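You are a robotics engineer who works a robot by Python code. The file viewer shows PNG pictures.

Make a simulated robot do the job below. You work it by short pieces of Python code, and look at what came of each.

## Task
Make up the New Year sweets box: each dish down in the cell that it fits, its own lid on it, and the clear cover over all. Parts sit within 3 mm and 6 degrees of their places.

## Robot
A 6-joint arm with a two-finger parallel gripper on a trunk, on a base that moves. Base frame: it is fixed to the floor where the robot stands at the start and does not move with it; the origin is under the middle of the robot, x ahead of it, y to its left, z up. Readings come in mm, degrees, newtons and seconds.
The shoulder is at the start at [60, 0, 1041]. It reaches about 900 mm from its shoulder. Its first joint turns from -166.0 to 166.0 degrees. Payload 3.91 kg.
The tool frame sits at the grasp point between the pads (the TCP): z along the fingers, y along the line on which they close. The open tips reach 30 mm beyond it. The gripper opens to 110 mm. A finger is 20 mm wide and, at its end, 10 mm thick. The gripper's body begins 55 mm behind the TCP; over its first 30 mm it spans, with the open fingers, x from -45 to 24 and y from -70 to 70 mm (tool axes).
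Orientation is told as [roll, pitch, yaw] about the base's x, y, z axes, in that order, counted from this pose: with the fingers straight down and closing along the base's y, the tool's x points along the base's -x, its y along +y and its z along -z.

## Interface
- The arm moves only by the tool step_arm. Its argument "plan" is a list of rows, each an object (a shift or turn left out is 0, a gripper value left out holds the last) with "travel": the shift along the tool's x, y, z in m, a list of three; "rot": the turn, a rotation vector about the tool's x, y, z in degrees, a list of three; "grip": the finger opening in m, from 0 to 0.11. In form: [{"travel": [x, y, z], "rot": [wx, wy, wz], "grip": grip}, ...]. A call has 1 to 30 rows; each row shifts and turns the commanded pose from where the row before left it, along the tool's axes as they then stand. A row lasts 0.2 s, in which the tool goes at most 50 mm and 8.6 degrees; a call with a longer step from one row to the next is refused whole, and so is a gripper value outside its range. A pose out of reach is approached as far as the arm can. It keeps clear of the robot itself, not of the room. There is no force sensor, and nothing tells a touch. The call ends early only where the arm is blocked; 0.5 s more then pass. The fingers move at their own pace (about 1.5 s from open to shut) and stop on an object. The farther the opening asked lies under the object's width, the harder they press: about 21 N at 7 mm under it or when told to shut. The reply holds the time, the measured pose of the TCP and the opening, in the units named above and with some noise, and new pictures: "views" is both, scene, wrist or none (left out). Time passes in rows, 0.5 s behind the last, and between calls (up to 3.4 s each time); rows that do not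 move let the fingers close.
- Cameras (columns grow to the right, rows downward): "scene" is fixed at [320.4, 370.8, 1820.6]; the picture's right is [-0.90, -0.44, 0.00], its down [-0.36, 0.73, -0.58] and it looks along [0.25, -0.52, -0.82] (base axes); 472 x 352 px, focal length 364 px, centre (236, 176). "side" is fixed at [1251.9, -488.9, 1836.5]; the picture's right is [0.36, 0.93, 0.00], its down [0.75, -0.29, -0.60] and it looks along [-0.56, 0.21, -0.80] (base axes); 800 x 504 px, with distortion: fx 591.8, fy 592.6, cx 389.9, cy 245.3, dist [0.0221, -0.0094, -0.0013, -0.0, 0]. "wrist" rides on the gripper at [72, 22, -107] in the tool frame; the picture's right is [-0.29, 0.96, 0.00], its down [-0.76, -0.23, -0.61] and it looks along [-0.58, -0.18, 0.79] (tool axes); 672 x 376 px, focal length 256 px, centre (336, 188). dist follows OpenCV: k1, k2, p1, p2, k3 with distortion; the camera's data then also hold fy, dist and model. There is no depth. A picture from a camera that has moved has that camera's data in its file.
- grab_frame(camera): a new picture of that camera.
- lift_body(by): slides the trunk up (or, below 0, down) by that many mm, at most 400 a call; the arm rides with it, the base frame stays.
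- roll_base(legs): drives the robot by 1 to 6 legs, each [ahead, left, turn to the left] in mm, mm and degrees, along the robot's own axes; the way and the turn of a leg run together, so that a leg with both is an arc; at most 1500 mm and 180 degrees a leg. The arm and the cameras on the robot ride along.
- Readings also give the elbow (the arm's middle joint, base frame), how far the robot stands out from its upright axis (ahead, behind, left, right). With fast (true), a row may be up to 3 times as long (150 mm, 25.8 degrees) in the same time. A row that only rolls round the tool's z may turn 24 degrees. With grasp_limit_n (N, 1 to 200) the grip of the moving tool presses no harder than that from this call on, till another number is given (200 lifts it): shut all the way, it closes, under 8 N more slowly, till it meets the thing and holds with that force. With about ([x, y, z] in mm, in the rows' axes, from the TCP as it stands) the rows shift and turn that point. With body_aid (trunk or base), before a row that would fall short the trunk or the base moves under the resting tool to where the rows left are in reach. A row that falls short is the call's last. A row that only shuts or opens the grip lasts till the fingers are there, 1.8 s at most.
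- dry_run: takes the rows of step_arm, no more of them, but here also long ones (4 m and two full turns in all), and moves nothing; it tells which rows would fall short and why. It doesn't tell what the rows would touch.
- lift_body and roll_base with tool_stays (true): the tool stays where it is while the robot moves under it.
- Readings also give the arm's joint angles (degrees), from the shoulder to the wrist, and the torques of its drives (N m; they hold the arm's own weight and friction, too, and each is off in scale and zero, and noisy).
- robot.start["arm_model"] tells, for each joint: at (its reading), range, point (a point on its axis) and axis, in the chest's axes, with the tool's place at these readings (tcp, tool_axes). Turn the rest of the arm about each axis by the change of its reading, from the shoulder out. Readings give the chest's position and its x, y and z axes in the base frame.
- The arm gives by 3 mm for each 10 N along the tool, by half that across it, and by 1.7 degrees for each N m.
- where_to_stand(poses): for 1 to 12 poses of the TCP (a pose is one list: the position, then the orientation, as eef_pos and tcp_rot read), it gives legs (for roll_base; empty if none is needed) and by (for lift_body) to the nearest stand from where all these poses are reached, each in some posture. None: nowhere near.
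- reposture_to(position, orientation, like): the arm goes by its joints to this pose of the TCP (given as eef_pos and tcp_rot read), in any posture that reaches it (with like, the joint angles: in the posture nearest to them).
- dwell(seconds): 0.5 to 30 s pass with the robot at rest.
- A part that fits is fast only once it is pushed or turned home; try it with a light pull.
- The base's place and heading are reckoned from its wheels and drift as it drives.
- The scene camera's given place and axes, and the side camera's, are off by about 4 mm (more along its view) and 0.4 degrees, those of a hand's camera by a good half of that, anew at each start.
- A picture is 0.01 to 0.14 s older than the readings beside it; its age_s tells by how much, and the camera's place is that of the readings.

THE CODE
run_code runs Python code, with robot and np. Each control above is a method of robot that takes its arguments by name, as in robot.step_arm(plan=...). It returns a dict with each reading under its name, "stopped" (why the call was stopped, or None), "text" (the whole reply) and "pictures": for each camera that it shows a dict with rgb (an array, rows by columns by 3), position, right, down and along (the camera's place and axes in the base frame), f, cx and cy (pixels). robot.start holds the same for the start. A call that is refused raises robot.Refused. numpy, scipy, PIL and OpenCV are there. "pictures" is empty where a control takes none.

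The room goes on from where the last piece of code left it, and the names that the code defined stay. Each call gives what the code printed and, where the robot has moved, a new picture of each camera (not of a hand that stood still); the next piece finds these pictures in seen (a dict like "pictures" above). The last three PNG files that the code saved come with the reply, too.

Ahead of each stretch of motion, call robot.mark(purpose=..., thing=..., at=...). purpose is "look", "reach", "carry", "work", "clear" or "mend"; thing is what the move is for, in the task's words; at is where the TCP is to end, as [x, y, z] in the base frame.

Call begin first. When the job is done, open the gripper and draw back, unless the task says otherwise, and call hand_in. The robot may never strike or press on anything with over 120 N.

Request:
begin()

```text
The code runs in /workdir/runs/start0.
t: 0.0
eef_pos: [147.9, -396.5, 1095.9]
tcp_rot: [0.0, -0.1, -0.1]
finger_gap: 110.0
joint angles: [77.6, 17.9, 0.0, 83.6, 0.0, 78.4, -77.7]
joint torques: [-0.16, -12.31, -0.55, -7.69, -0.01, 0.12, 0.1]
elbow: [79.7, -82.3, 1397.8]
trunk travel left (down, up): [-481.0, 109.0]
robot x, y, heading: [0.7, 2.7, 0.1]
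stands out: [296.0, 296.0, 296.0, 468.0]
chest position: [1.0, -0.7, 1040.3]
chest axes: [[1.0, 0.0, 0.0001], [0.0, 1.0, 0.0003], [-0.0001, -0.0003, 1.0]]
at 0 s; pictures: scene, wrist, side
```

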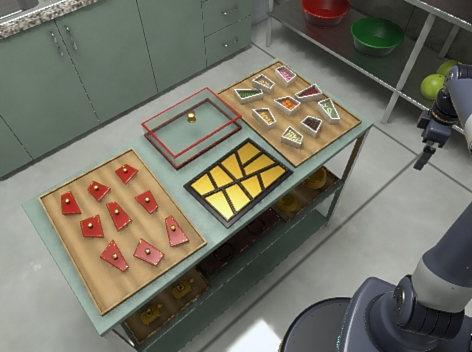

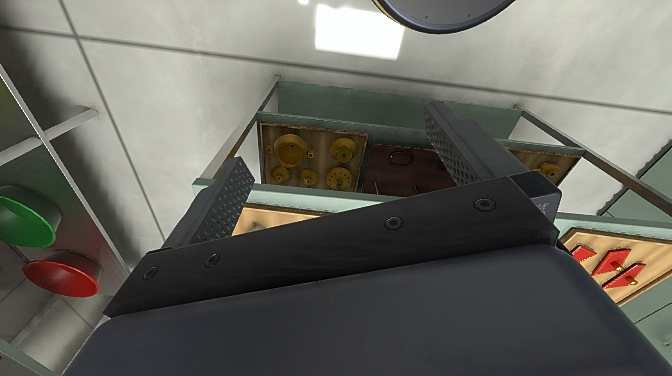

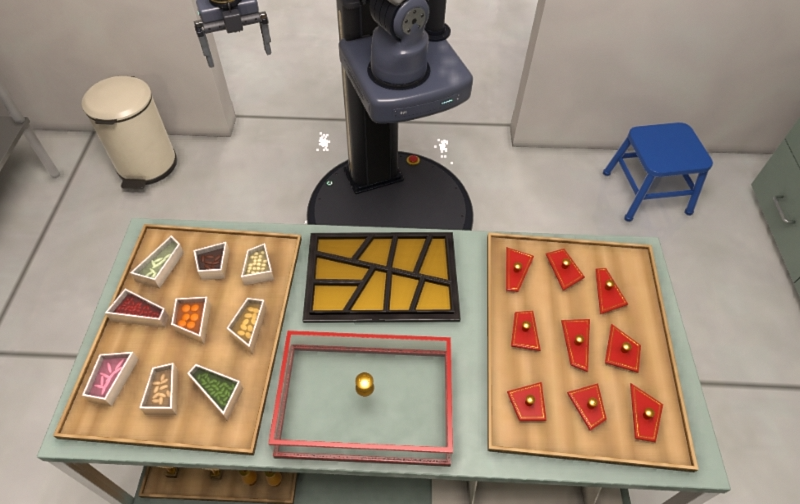

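```python
import cv2, json
from PIL import Image
s=robot.start
print(s.keys())
for k,v in s.items():
    if k!='pictures' and k!='text': print(k,v)
for k,p in s['pictures'].items():
    print(k,{a:(b if a!='rgb' else b.shape) for a,b in p.items()})
im=s['pictures']['side']['rgb']
Image.fromarray(im[200:480,30:330]).resize((1500,1400),Image.LANCZOS).save('a.png')
Image.fromarray(im[210:480,260:480]).resize((1320,1620),Image.LANCZOS).save('b.png')
Image.fromarray(im[210:480,470:720]).resize((1250,1350),Image.LANCZOS).save('c.png')
```

```text
dict_keys(['stopped', 'text', 't', 'eef_pos', 'tcp_rot', 'finger_gap', 'joint angles', 'joint torques', 'elbow', 'trunk travel left (down, up)', 'robot x, y, heading', 'stands out', 'chest position', 'chest axes', 'pictures', 'arm_model'])
stopped None
t 0.0
eef_pos [147.9, -396.5, 1095.9]
tcp_rot [0.0, -0.1, -0.1]
finger_gap 110.0
joint angles [77.6, 17.9, 0.0, 83.6, 0.0, 78.4, -77.7]
joint torques [-0.16, -12.31, -0.55, -7.69, -0.01, 0.12, 0.1]
elbow [79.7, -82.3, 1397.8]
trunk travel left (down, up) [-481.0, 109.0]
robot x, y, heading [0.7, 2.7, 0.1]
stands out [296.0, 296.0, 296.0, 468.0]
chest position [1.0, -0.7, 1040.3]
chest axes [[1.0, 0.0, 0.0001], [0.0, 1.0, 0.0003], [-0.0001, -0.0003, 1.0]]
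arm_model {'at': [77.63, 17.91, 0.0, 83.65, 0.0, 78.45, -77.66], 'range': [[-164.0, 164.0], [-84.0, 118.0], [0.0, 0.0], [2.0, 152.0], [-164.0, 164.0], [-115.0, 115.0], [-172.0, 172.0]], 'point': [[60.1, 0.3, -165.5], [60.1, 0.4, 0.2], [67.3, -32.4, 104.1], [78.0, -81.0, 355.8], [99.3, -178.0, 304.9], [147.2, -396.7, 259.2], [147.2, -396.7, 189.2]], 'axis': [[-0.0001, -0.0003, -1.0], [0.9768, 0.2142, -0.0002], [0.0, 0.0, 0.0], [0.9768, 0.2142, -0.0002], [0.2098, -0.9571, -0.2], [0.9768, 0.2142, -0.0002], [-0.0001, -0.0003, -1.0]], 'slides': [False, False, False, False, False, False, False], 'tcp': [147.2, -396.7, 54.2], 'tool_axes': [[-1.0, -0.0004, 0.0001], [-0.0004, 1.0, -0.0003], [-0.0001, -0.0003, -1.0]]}
scene {'position': array([ 320.4,  370.8, 1820.6]), 'right': array([-0.8992, -0.4376,  0.    ]), 'down': array([-0.3574,  0.7344, -0.5771]), 'along': array([ 0.2525, -0.5189, -0.8167]), 'f': 364.1, 'cx': 236.0, 'cy': 176.0, 'age_s': 0.02, 'rgb': (352, 472, 3)}
wrist {'position': array([  75.3, -375.2, 1201.8]), 'right': array([2.892e-01, 9.573e-01, 9.000e-04]), 'down': array([ 0.7592, -0.2299,  0.609 ]), 'along': array([ 0.5832, -0.1754, -0.7932]), 'f': 255.5, 'cx': 336.0, 'cy': 188.0, 'age_s': 0.026, 'rgb': (376, 672, 3)}
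side {'position': array([1251.9, -488.9, 1836.5]), 'right': array([0.3595, 0.9331, 0.    ]), 'down': array([ 0.7499, -0.2889, -0.5952]), 'along': array([-0.5554,  0.214 , -0.8036]), 'f': 591.8, 'cx': 389.9, 'cy': 245.3, 'fy': 592.6, 'dist': array([ 0.0221, -0.0094, -0.0013, -0.    ,  0.    ]), 'model': 'radial', 'age_s': 0.033, 'rgb': (504, 800, 3)}
at 0 s; pictures: a.png, b.png, c.png
```

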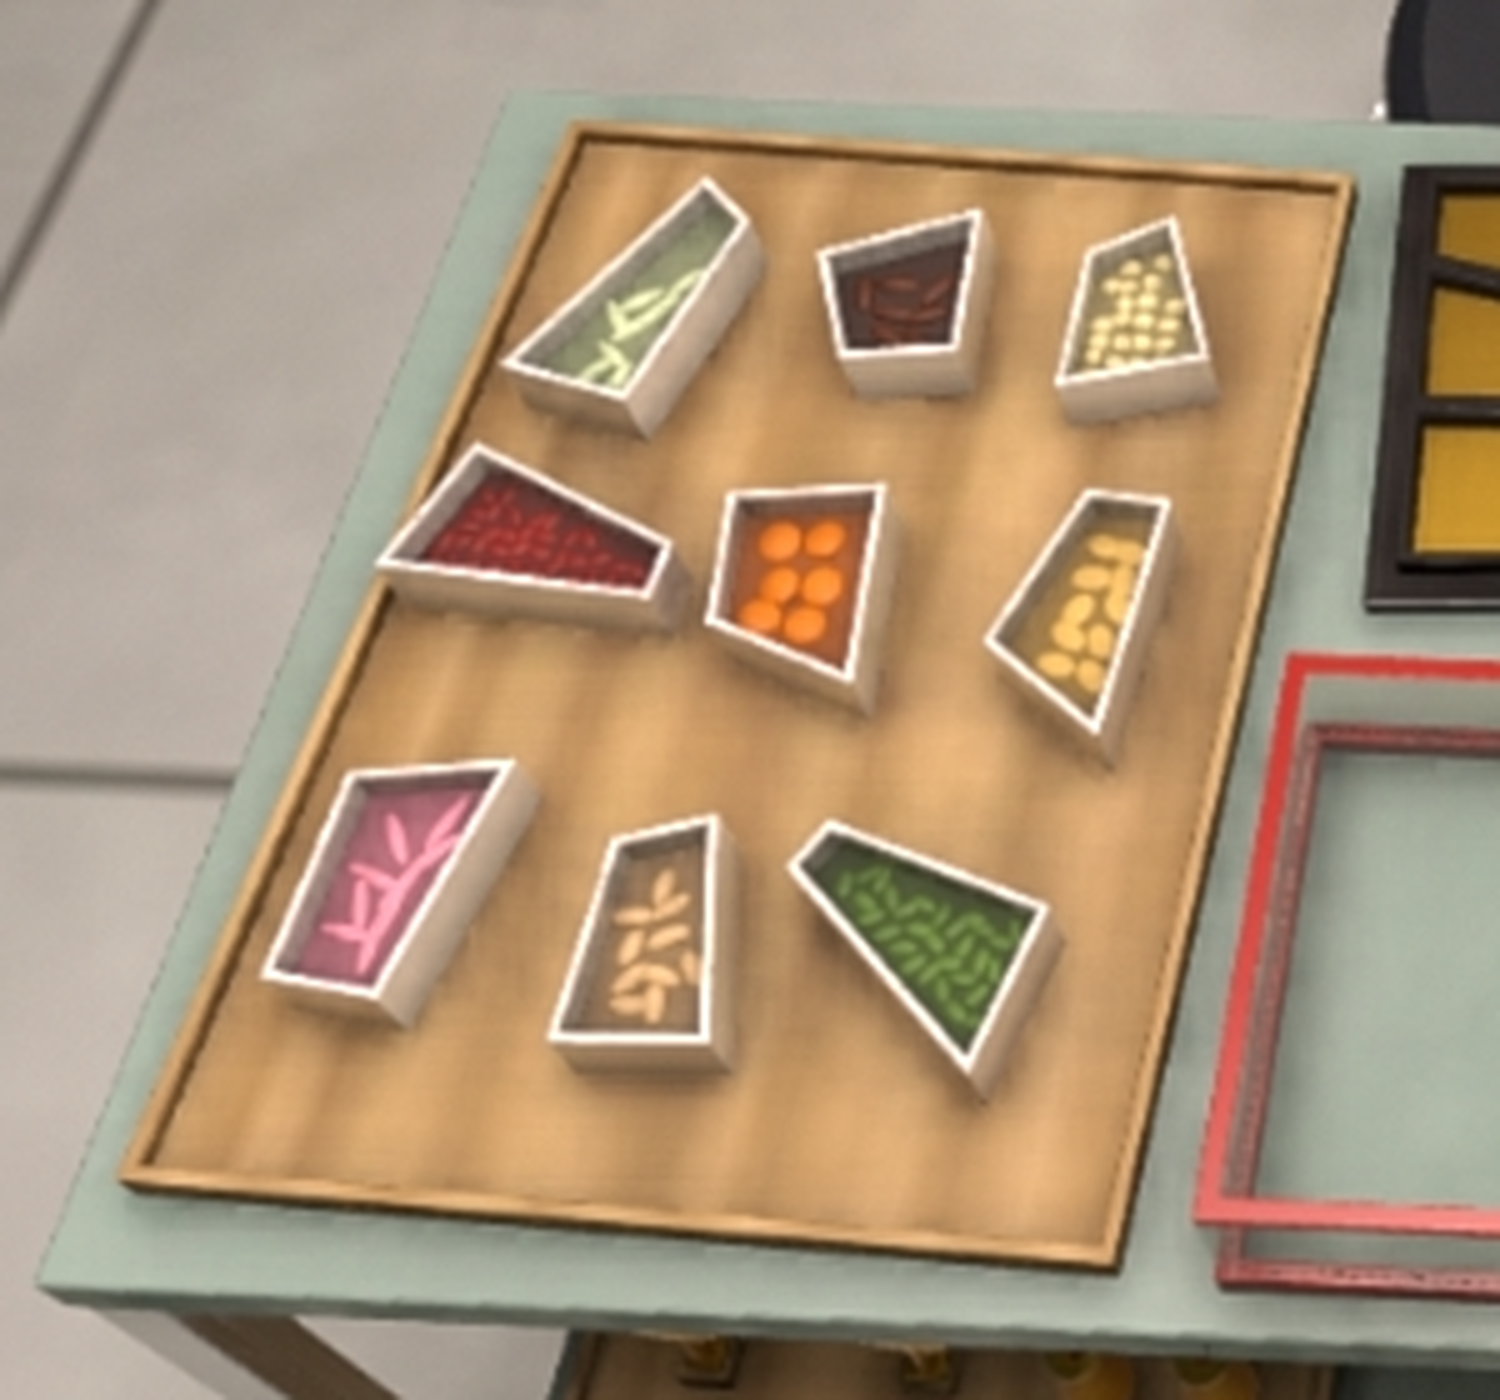

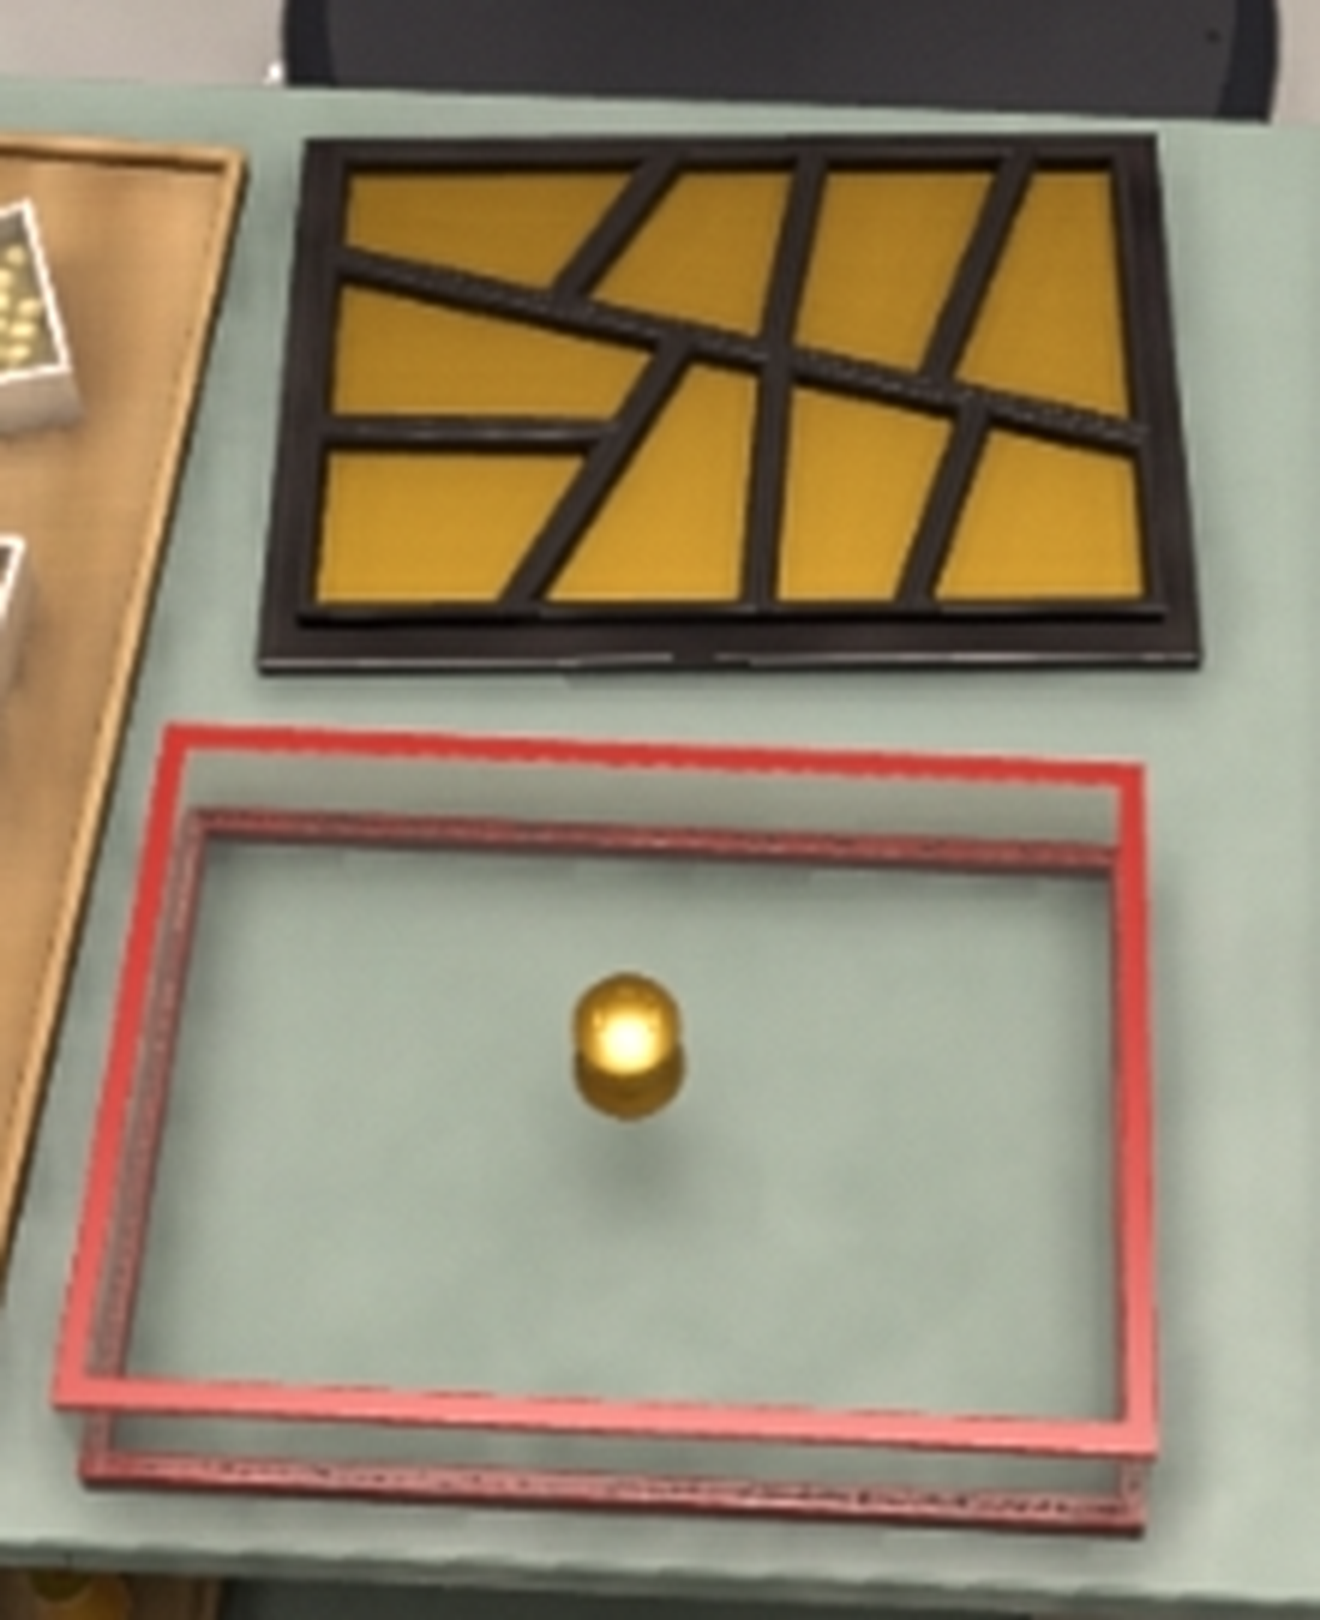

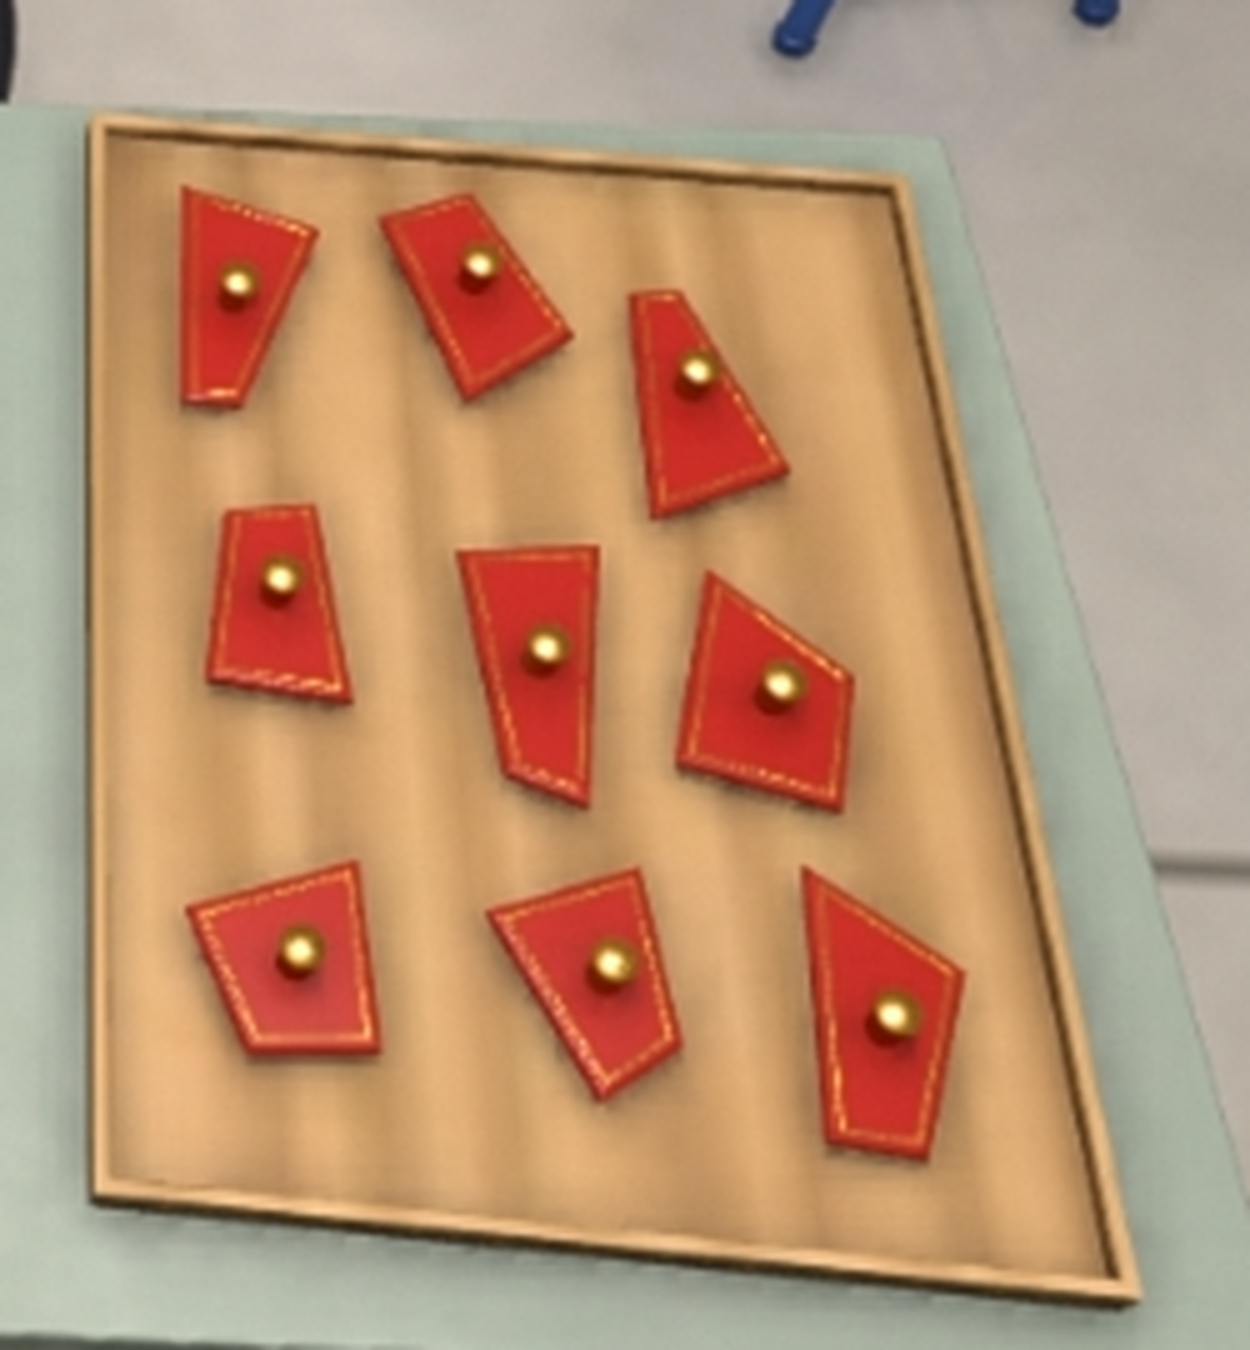

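```python
def avg(cam,n=8):
    ps=[robot.grab_frame(camera=cam)['pictures'][cam] for i in range(n)]
    p=dict(ps[-1]); p['rgb']=np.mean([q['rgb'].astype(float) for q in ps],0)
    for k in ['position','right','down','along']:
        p[k]=np.mean([q[k] for q in ps],0)
    return p
import time
t=time.time()
S0=avg('side'); C0=avg('scene'); W0=avg('wrist',4)
print(time.time()-t)
def camR(p):
    R=np.array([p['right'],p['down'],p['along']],float)
    U,_,Vt=np.linalg.svd(R); return U@Vt
def K(p): return np.array([[p['f'],0,p['cx']],[0,p.get('fy',p['f']),p['cy']],[0,0,1.]])
def proj(p,X):
    X=np.atleast_2d(np.array(X,float)); Y=(X-p['position'])@camR(p).T
    x=Y[:,0]/Y[:,2]; y=Y[:,1]/Y[:,2]
    if 'dist' in p:
        k1,k2,p1,p2,k3=p['dist']; r2=x*x+y*y; g=1+k1*r2+k2*r2**2+k3*r2**3
        x,y=x*g+2*p1*x*y+p2*(r2+2*x*x), y*g+p1*(r2+2*y*y)+2*p2*x*y
    return np.c_[p['f']*x+p['cx'],p.get('fy',p['f'])*y+p['cy']]
def ray(p,uv):
    uv=np.atleast_2d(np.array(uv,float))
    xy=cv2.undistortPoints(uv.reshape(-1,1,2),K(p),np.array(p.get('dist',np.zeros(5)),float)).reshape(-1,2)
    d=np.c_[xy,np.ones(len(xy))]@camR(p); return d/np.linalg.norm(d,axis=1)[:,None]
def onz(p,uv,z):
    d=ray(p,uv); return p['position']+d*((z-p['position'][2])/d[:,2])[:,None]
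def tri(obs):
    A=np.zeros((3,3)); b=np.zeros(3)
    for p,uv in obs:
        d=ray(p,uv)[0]; M=np.eye(3)-np.outer(d,d); A+=M; b+=M@p['position']
    X=np.linalg.solve(A,b)
    return X,[np.round(proj(p,X)[0]-uv,2) for p,uv in obs]
def u8(a): return np.clip(a,0,255).astype(np.uint8)
def crop(p,x0,y0,x1,y1,k,name=None):
    im=cv2.resize(u8(p['rgb'][y0:y1,x0:x1]),None,fx=k,fy=k,interpolation=cv2.INTER_CUBIC)
    if name: Image.fromarray(im).save(name)
    return im
crop(C0,130,50,380,240,6,'a.png'); crop(C0,20,130,230,330,6,'b.png')
crop(S0,0,0,800,504,2,'c.png')
print(robot.grab_frame(camera='side')['t'])
```

```text
18.39499521255493
Traceback (most recent call last):
  File "code2", line 42, in <module>
    print(robot.grab_frame(camera='side')['t'])
          ~~~~~~~~~~~~~~~~~~~~~~~~~~~~~~~^^^^^
KeyError: 't'
at 0 s; pictures: a.png, b.png, c.png
```

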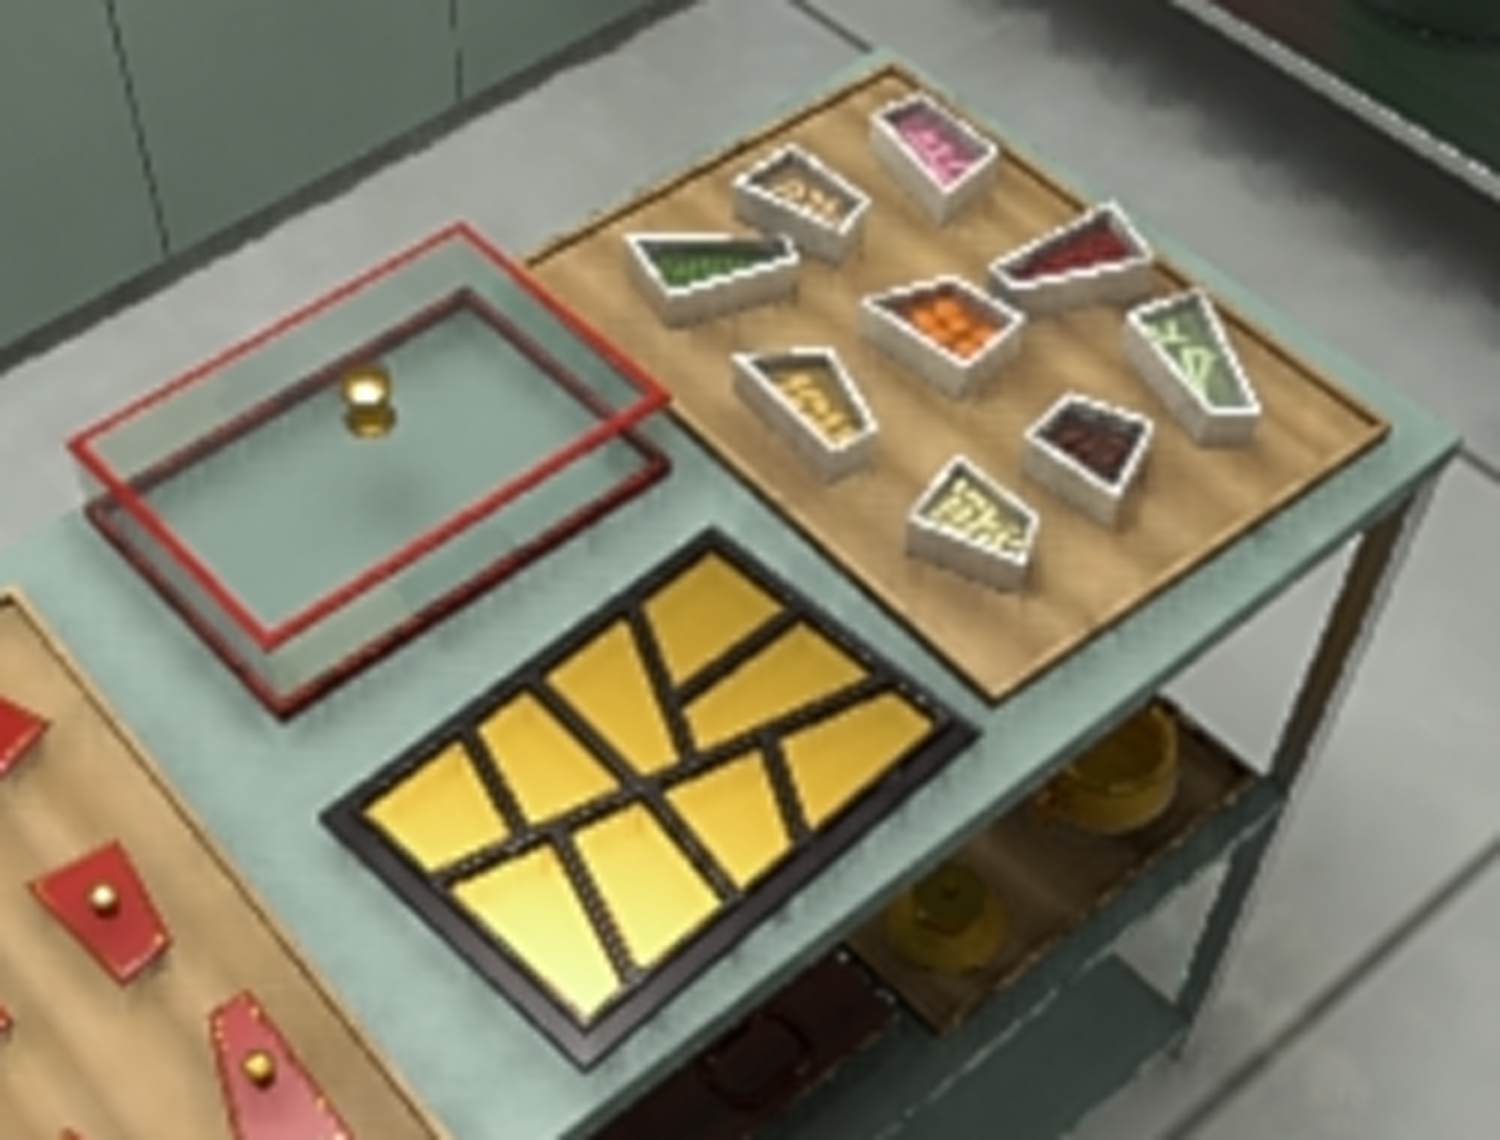

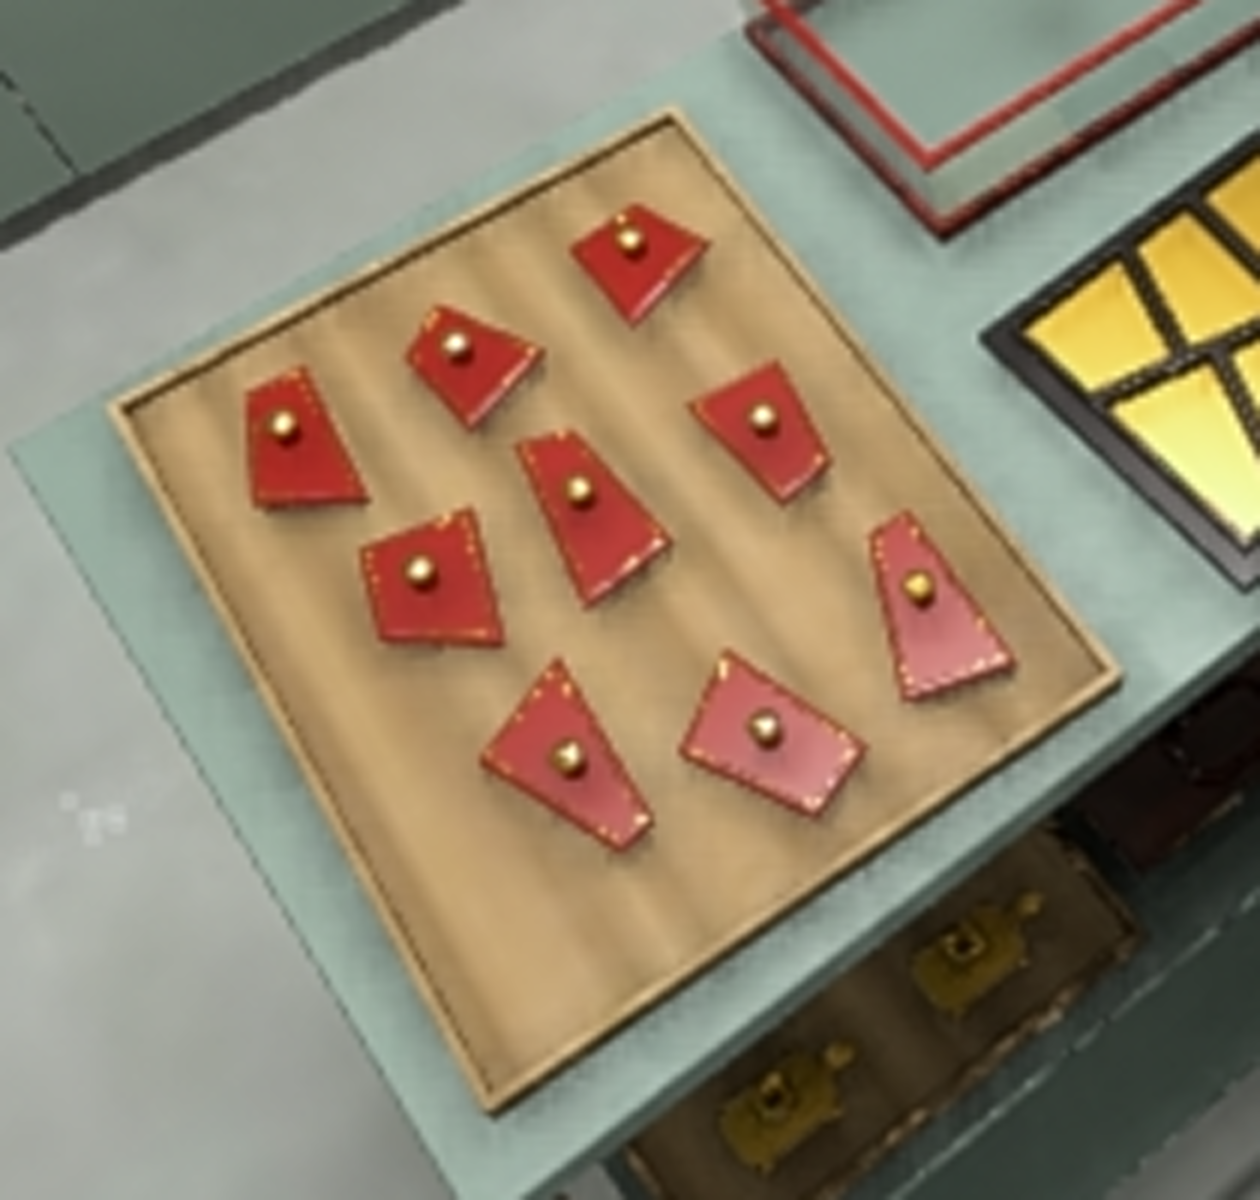

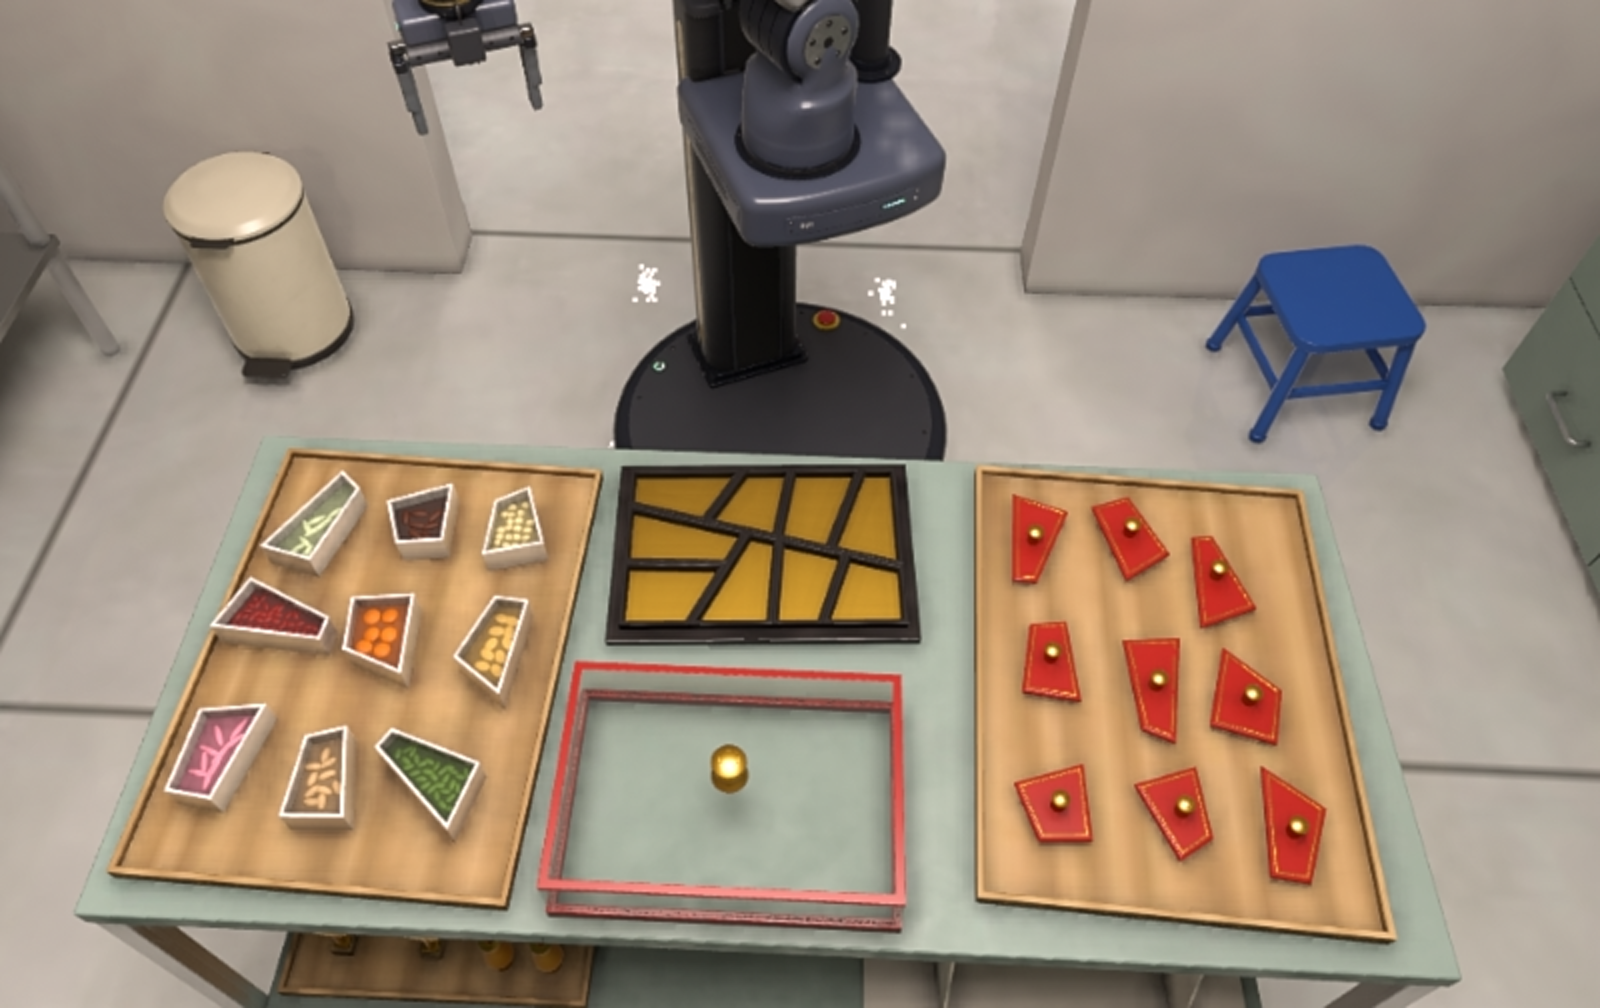

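```python
np.set_printoptions(precision=2,suppress=True,linewidth=160)
sa=lambda q:np.array([30,200])+np.array(q)/5.
sb=lambda q:np.array([260,210])+np.array(q)/6.
sc=lambda q:np.array([470,210])+np.array(q)/5.
ca=lambda q:np.array([130,50])+np.array(q)/6.
cb=lambda q:np.array([20,130])+np.array(q)/6.
Ds={1:[(707,179),(752,222),(630,402),(503,363)],2:[(820,257),(981,211),(957,349),(839,354)],3:[(1173,217),(1207,355),(1057,383),(1089,252)],
4:[(477,446),(672,545),(650,597),(380,567)],5:[(730,493),(885,485),(850,681),(707,620)],6:[(1087,491),(1169,498),(1095,733),(987,640)],
7:[(349,775),(516,761),(380,997),(263,975)],8:[(613,843),(718,816),(708,1042),(551,1039)],9:[(830,822),(1048,906),(968,1070),(789,866)]}
Dc={1:[(1260,410),(1205,416),(1125,315),(1200,288)],2:[(1153,420),(1117,497),(1025,435),(1068,393)],3:[(1023,565),(908,515),(958,456),(1040,515)],
4:[(1153,258),(1010,290),(990,265),(1112,203)],5:[(1025,318),(965,368),(862,300),(950,277)],6:[(878,425),(835,452),(733,355),(832,347)],
7:[(997,150),(945,192),(872,117),(915,93)],8:[(870,200),(840,233),(733,185),(790,145)],9:[(797,260),(670,293),(625,234),(787,236)]}
for k in Ds:
    for a,b in zip(Ds[k],Dc[k]):
        X,e=tri([(S0,sa(a)),(C0,ca(b))]); print('D',k,X,e)
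Ls={1:[(183,185),(320,231),(241,406),(182,403)],2:[(379,216),(470,193),(575,335),(467,402)],3:[(629,294),(682,290),(791,471),(652,519)],
4:[(224,511),(315,504),(353,703),(206,681)],5:[(457,550),(600,545),(588,808),(505,773)],6:[(708,570),(855,678),(842,812),(677,767)],
7:[(186,907),(357,861),(381,1052),(248,1053)],8:[(486,912),(639,868),(682,1046),(601,1103)],9:[(803,865),(966,972),(928,1161),(826,1143)]}
Lc={1:[(1017,664),(903,701),(868,536),(908,509)],2:[(867,747),(819,817),(679,750),(727,648)],3:[(655,822),(623,853),(480,762),(559,657)],
4:[(832,462),(784,503),(688,404),(777,361)],5:[(673,543),(587,607),(516,442),(572,428)],6:[(504,645),(380,640),(360,549),(471,507)],
7:[(711,243),(633,325),(570,250),(634,203)],8:[(546,352),(472,429),(404,357),(440,305)],9:[(370,501),(253,505),(245,391),(302,366)]}
for k in Ls:
    for a,b in zip(Ls[k],Lc[k]):
        X,e=tri([(S0,sc(a)),(C0,cb(b))]); print('L',k,X,e)
Ks={1:(238,286),2:(480,266),3:(697,372),4:(281,581),5:(546,649),6:(781,686),7:(300,952),8:(612,965),9:(895,1017)}
Kc={1:(919,587),2:(765,730),3:(568,758),4:(763,418),5:(579,490),6:(421,572),7:(630,241),8:(456,346),9:(283,426)}
for k in Ks: print('K',k,*tri([(S0,sc(Ks[k])),(C0,cb(Kc[k]))]))
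for n,a,b in [('box',(305,138),(980,733)),('box',(1156,134),(586,1066)),('box',(1201,660),(320,817)),('box',(258,662),(713,526)),
 ('covtop',(167,724),(672,398)),('covtop',(1144,765),(268,648)),('covtop',(1158,1455),(68,445)),('covtop',(53,1408),(462,222)),('covknob',(628,1028),(367,388)),
 ('covbot',(80,1485),(466,292)),('covbot',(1145,1533),(85,513))]:
    print(n,*tri([(S0,sb(a)),(C0,ca(b))]))
print('table',*tri([(S0,sa((508,92))),(C0,ca((1465,441)))]))
print('table',*tri([(S0,sa((37,1283))),(C0,ca((880,45)))]))
print('table',*tri([(S0,np.array((1461,977))/2),(C0,cb((5,445)))]))
```

```text
D 1 [ 389.24 -642.34  855.54] [array([0.57, 0.4 ]), array([ 0.32, -0.23])]
D 1 [ 417.36 -627.94  852.41] [array([1.26, 0.85]), array([ 0.69, -0.5 ])]
D 1 [ 489.75 -687.46  854.29] [array([0.88, 0.57]), array([ 0.44, -0.33])]
D 1 [ 454.29 -731.14  855.45] [array([1.04, 0.68]), array([ 0.51, -0.39])]
D 2 [ 445.43 -605.97  855.  ] [array([0.47, 0.31]), array([ 0.26, -0.18])]
D 2 [ 444.73 -539.54  852.91] [array([0.79, 0.52]), array([ 0.46, -0.31])]
D 2 [ 510.71 -562.42  853.92] [array([0.95, 0.6 ]), array([ 0.52, -0.35])]
D 2 [ 498.46 -606.03  855.94] [array([1.25, 0.8 ]), array([ 0.65, -0.46])]
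D 3 [ 476.42 -465.96  852.78] [array([0.94, 0.59]), array([ 0.56, -0.35])]
D 3 [ 550.09 -470.14  855.27] [array([0.87, 0.52]), array([ 0.49, -0.3 ])]
D 3 [ 540.94 -528.75  853.7 ] [array([0.98, 0.6 ]), array([ 0.53, -0.35])]
D 3 [ 481.29 -503.43  854.4 ] [array([0.27, 0.17]), array([ 0.15, -0.1 ])]
D 4 [ 490.15 -745.2   855.05] [array([1.04, 0.67]), array([ 0.49, -0.38])]
D 4 [ 562.49 -680.54  853.18] [array([1.8, 1.1]), array([ 0.84, -0.62])]
D 4 [ 582.35 -692.34  855.41] [array([1.03, 0.63]), array([ 0.47, -0.35])]
D 4 [ 531.47 -785.68  853.72] [array([1.05, 0.66]), array([ 0.46, -0.37])]
D 5 [ 545.74 -657.6   853.88] [array([0.89, 0.55]), array([ 0.43, -0.31])]
D 5 [ 563.74 -600.9   853.24] [array([1.19, 0.73]), array([ 0.6 , -0.41])]
D 5 [ 644.2  -628.61  853.8 ] [array([1.34, 0.78]), array([ 0.62, -0.42])]
D 5 [ 600.93 -672.96  854.84] [array([1.74, 1.04]), array([ 0.8 , -0.58])]
D 6 [ 594.06 -529.56  854.52] [array([0.57, 0.34]), array([ 0.3 , -0.19])]
D 6 [ 608.66 -500.02  853.17] [array([1.1 , 0.63]), array([ 0.58, -0.36])]
D 6 [ 697.57 -548.82  853.08] [array([1.54, 0.85]), array([ 0.74, -0.45])]
D 6 [ 645.02 -578.75  854.95] [array([0.71, 0.41]), array([ 0.34, -0.22])]
D 7 [ 617.96 -803.09  854.34] [array([1.61, 0.94]), array([ 0.65, -0.51])]
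D 7 [ 633.93 -746.7   855.  ] [array([1.38, 0.81]), array([ 0.58, -0.44])]
D 7 [ 707.56 -800.85  852.23] [array([1.85, 1.02]), array([ 0.7 , -0.54])]
D 7 [ 688.54 -834.87  856.23] [array([2.74, 1.52]), array([ 1.01, -0.81])]
D 8 [ 676.86 -719.68  852.28] [array([1.01, 0.58]), array([ 0.42, -0.3 ])]
D 8 [ 681.35 -682.1   852.93] [array([1.68, 0.95]), array([ 0.72, -0.5 ])]
D 8 [ 764.41 -698.02  850.58] [array([2.27, 1.23]), array([ 0.91, -0.62])]
D 8 [ 745.3  -747.33  854.16] [array([1.97, 1.07]), array([ 0.77, -0.55])]
D 9 [ 696.95 -645.92  852.17] [array([1.24, 0.7 ]), array([ 0.55, -0.36])]
D 9 [ 757.1  -580.23  853.56] [array([1.04, 0.56]), array([ 0.47, -0.28])]
D 9 [ 806.71 -617.76  854.09] [array([1.5 , 0.79]), array([ 0.63, -0.38])]
D 9 [ 710.64 -661.61  854.97] [array([1.49, 0.84]), array([ 0.64, -0.43])]
L 1 [648.03  10.03 826.57] [array([0.68, 0.23]), array([ 0.48, -0.18])]
L 1 [689.02  51.98 826.01] [array([0.33, 0.1 ]), array([ 0.23, -0.08])]
L 1 [753.59 -19.1  825.01] [array([0.73, 0.23]), array([ 0.47, -0.16])]
L 1 [743.67 -41.09 825.39] [array([0.47, 0.15]), array([ 0.3, -0.1])]
L 2 [691.5   79.49 825.88] [array([0.67, 0.19]), array([ 0.48, -0.16])]
L 2 [693.89 120.37 825.76] [array([0.05, 0.01]), array([ 0.04, -0.01])]
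L 2 [772.52 121.83 827.4 ] [array([0.11, 0.03]), array([ 0.08, -0.02])]
L 2 [783.61  65.84 824.67] [array([0.23, 0.06]), array([ 0.15, -0.04])]
L 3 [762.24 155.66 824.77] [array([0.48, 0.1 ]), array([ 0.34, -0.1 ])]
L 3 [767.69 175.77 825.05] [array([-0.2 , -0.04]), array([-0.15,  0.04])]
L 3 [856.89 168.2  824.07] [array([0.06, 0.01]), array([ 0.04, -0.01])]
L 3 [856.15 105.92 823.61] [array([0.44, 0.1 ]), array([ 0.29, -0.07])]
L 4 [794.23 -48.36 824.95] [array([0.85, 0.27]), array([ 0.53, -0.17])]
L 4 [803.7  -15.14 825.97] [array([0.11, 0.03]), array([ 0.07, -0.02])]
L 4 [884.1  -43.82 825.17] [array([0.16, 0.05]), array([ 0.09, -0.03])]
L 4 [856.54 -89.36 823.67] [array([0.83, 0.27]), array([ 0.48, -0.14])]
L 5 [841.68  27.94 824.33] [array([0.83, 0.22]), array([ 0.52, -0.14])]
L 5 [859.43  78.61 826.22] [array([0.06, 0.01]), array([ 0.04, -0.01])]
L 5 [952.08  15.44 825.06] [array([0.32, 0.08]), array([ 0.18, -0.04])]
L 5 [929.85  -5.03 825.42] [array([0.77, 0.21]), array([ 0.45, -0.11])]
L 6 [883.87 112.84 824.99] [array([0.58, 0.12]), array([ 0.37, -0.09])]
L 6 [942.24 138.02 824.24] [array([0.21, 0.04]), array([ 0.13, -0.03])]
L 6 [985.79 101.77 823.22] [array([0.11, 0.02]), array([ 0.07, -0.01])]
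L 6 [949.5   56.42 823.07] [array([0.61, 0.15]), array([ 0.36, -0.08])]
L 7 [ 933.97 -139.05  824.78] [array([0.82, 0.28]), array([ 0.44, -0.12])]
L 7 [940.36 -73.43 825.18] [array([0.61, 0.19]), array([ 0.34, -0.08])]
L 7 [1004.4  -100.55  822.85] [array([0.39, 0.12]), array([ 0.2 , -0.04])]
L 7 [ 989.51 -143.65  824.74] [array([1.13, 0.38]), array([ 0.58, -0.14])]
L 8 [973.48 -39.05 823.25] [array([0.75, 0.21]), array([ 0.42, -0.09])]
L 8 [978.44  19.49 825.1 ] [array([0.06, 0.02]), array([ 0.04, -0.01])]
L 8 [1040.45   -1.94  824.28] [array([0.62, 0.16]), array([ 0.34, -0.06])]
L 8 [1046.88  -38.61  822.  ] [array([0.33, 0.09]), array([ 0.18, -0.03])]
L 9 [998.72  76.84 823.67] [array([0.59, 0.13]), array([ 0.34, -0.06])]
L 9 [1052.58  106.    823.78] [array([0.02, 0.01]), array([ 0.01, -0.  ])]
L 9 [1103.87   53.14  823.96] [array([0.34, 0.08]), array([ 0.18, -0.02])]
L 9 [1086.93   26.03  822.86] [array([1.06, 0.27]), array([ 0.56, -0.08])]
K 1 [709.09   0.24 839.64] [array([0.5 , 0.16]), array([ 0.34, -0.12])]
K 2 [735.49  97.64 839.  ] [array([0.53, 0.13]), array([ 0.37, -0.12])]
K 3 [811.44 150.76 839.61] [array([0.56, 0.11]), array([ 0.38, -0.1 ])]
K 4 [835.15 -48.99 838.78] [array([0.7 , 0.21]), array([ 0.42, -0.12])]
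K 5 [895.88  29.11 838.98] [array([0.56, 0.14]), array([ 0.34, -0.08])]
K 6 [939.54 102.31 837.87] [array([0.35, 0.07]), array([ 0.21, -0.04])]
K 7 [ 967.2  -113.88  837.76] [array([0.93, 0.3 ]), array([ 0.5 , -0.12])]
K 8 [1009.97  -14.85  837.84] [array([0.68, 0.18]), array([ 0.37, -0.07])]
K 9 [1060.32   65.6   837.52] [array([0.34, 0.08]), array([ 0.18, -0.03])]
box [ 460.39 -365.18  821.85] [array([0.93, 0.55]), array([ 0.6 , -0.35])]
box [567.34 -79.09 822.07] [array([0.11, 0.05]), array([ 0.08, -0.03])]
box [ 768.09 -153.85  818.18] [array([0.59, 0.23]), array([ 0.35, -0.13])]
box [ 660.91 -440.49  820.83] [array([1.12, 0.6 ]), array([ 0.6 , -0.33])]
covtop [ 705.52 -474.74  878.87] [array([1.22, 0.66]), array([ 0.61, -0.35])]
covtop [ 823.4  -205.21  879.08] [array([0.57, 0.22]), array([ 0.31, -0.11])]
covtop [1010.41 -285.98  875.67] [array([0.91, 0.36]), array([ 0.43, -0.12])]
covtop [ 893.53 -557.45  877.76] [array([1.28, 0.64]), array([ 0.53, -0.28])]
covknob [ 858.34 -380.5   904.62] [array([1.12, 0.52]), array([ 0.54, -0.23])]
covbot [ 895.07 -559.37  816.5 ] [array([1.76, 0.87]), array([ 0.74, -0.38])]
covbot [1013.26 -285.62  814.65] [array([0.85, 0.34]), array([ 0.4 , -0.12])]
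table [ 267.77 -723.79  808.09] [array([0.92, 0.66]), array([ 0.53, -0.4 ])]
table [ 749.11 -929.08  812.29] [array([2.68, 1.37]), array([ 0.89, -0.72])]
table [1209.11  130.83  807.29] [array([0.69, 0.15]), array([ 0.35, -0.03])]
at 0 s; pictures: none, as the robot has not moved
```

```python
from scipy.optimize import least_squares
from scipy.spatial.transform import Rotation as Rot
from scipy import ndimage as ndi
def rot2(a): a=np.radians(a); return np.array([[np.cos(a),-np.sin(a)],[np.sin(a),np.cos(a)]])
def samp(img,uv,order=1):
    uv=np.asarray(uv); c=[uv[...,1]-0.5,uv[...,0]-0.5]
    if img.ndim==2: return ndi.map_coordinates(img,c,order=order,mode='nearest')
    return np.stack([ndi.map_coordinates(img[...,i].astype(float),c,order=order,mode='nearest') for i in range(3)],-1)
def topview(p,c,ang,w,h,z,k):
    # picture right = +v (left of the robot), picture down = +u (away from robot)
    vs=(np.arange(int(w*k))+.5)/k-w/2; us=(np.arange(int(h*k))+.5)/k-h/2
    V,U=np.meshgrid(vs,us); P=np.stack([U,V],-1).reshape(-1,2)@rot2(ang).T+np.array(c)
    uv=proj(p,np.c_[P,np.full(len(P),z)])
    return u8(samp(p['rgb'],uv,3).reshape(len(us),len(vs),3))
bc=np.array([614.2,-259.6]); ba=-20.5
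Image.fromarray(topview(S0,bc,ba,340,250,830,4)).save('a.png')
Image.fromarray(topview(C0,bc,ba,340,250,830,4)).save('b.png')
im=crop(S0,295,225,470,330,9); im=u8(255*(im/255.)**0.5); Image.fromarray(im).save('c.png')
```

```text
at 0 s; pictures: a.png, b.png, c.png
```

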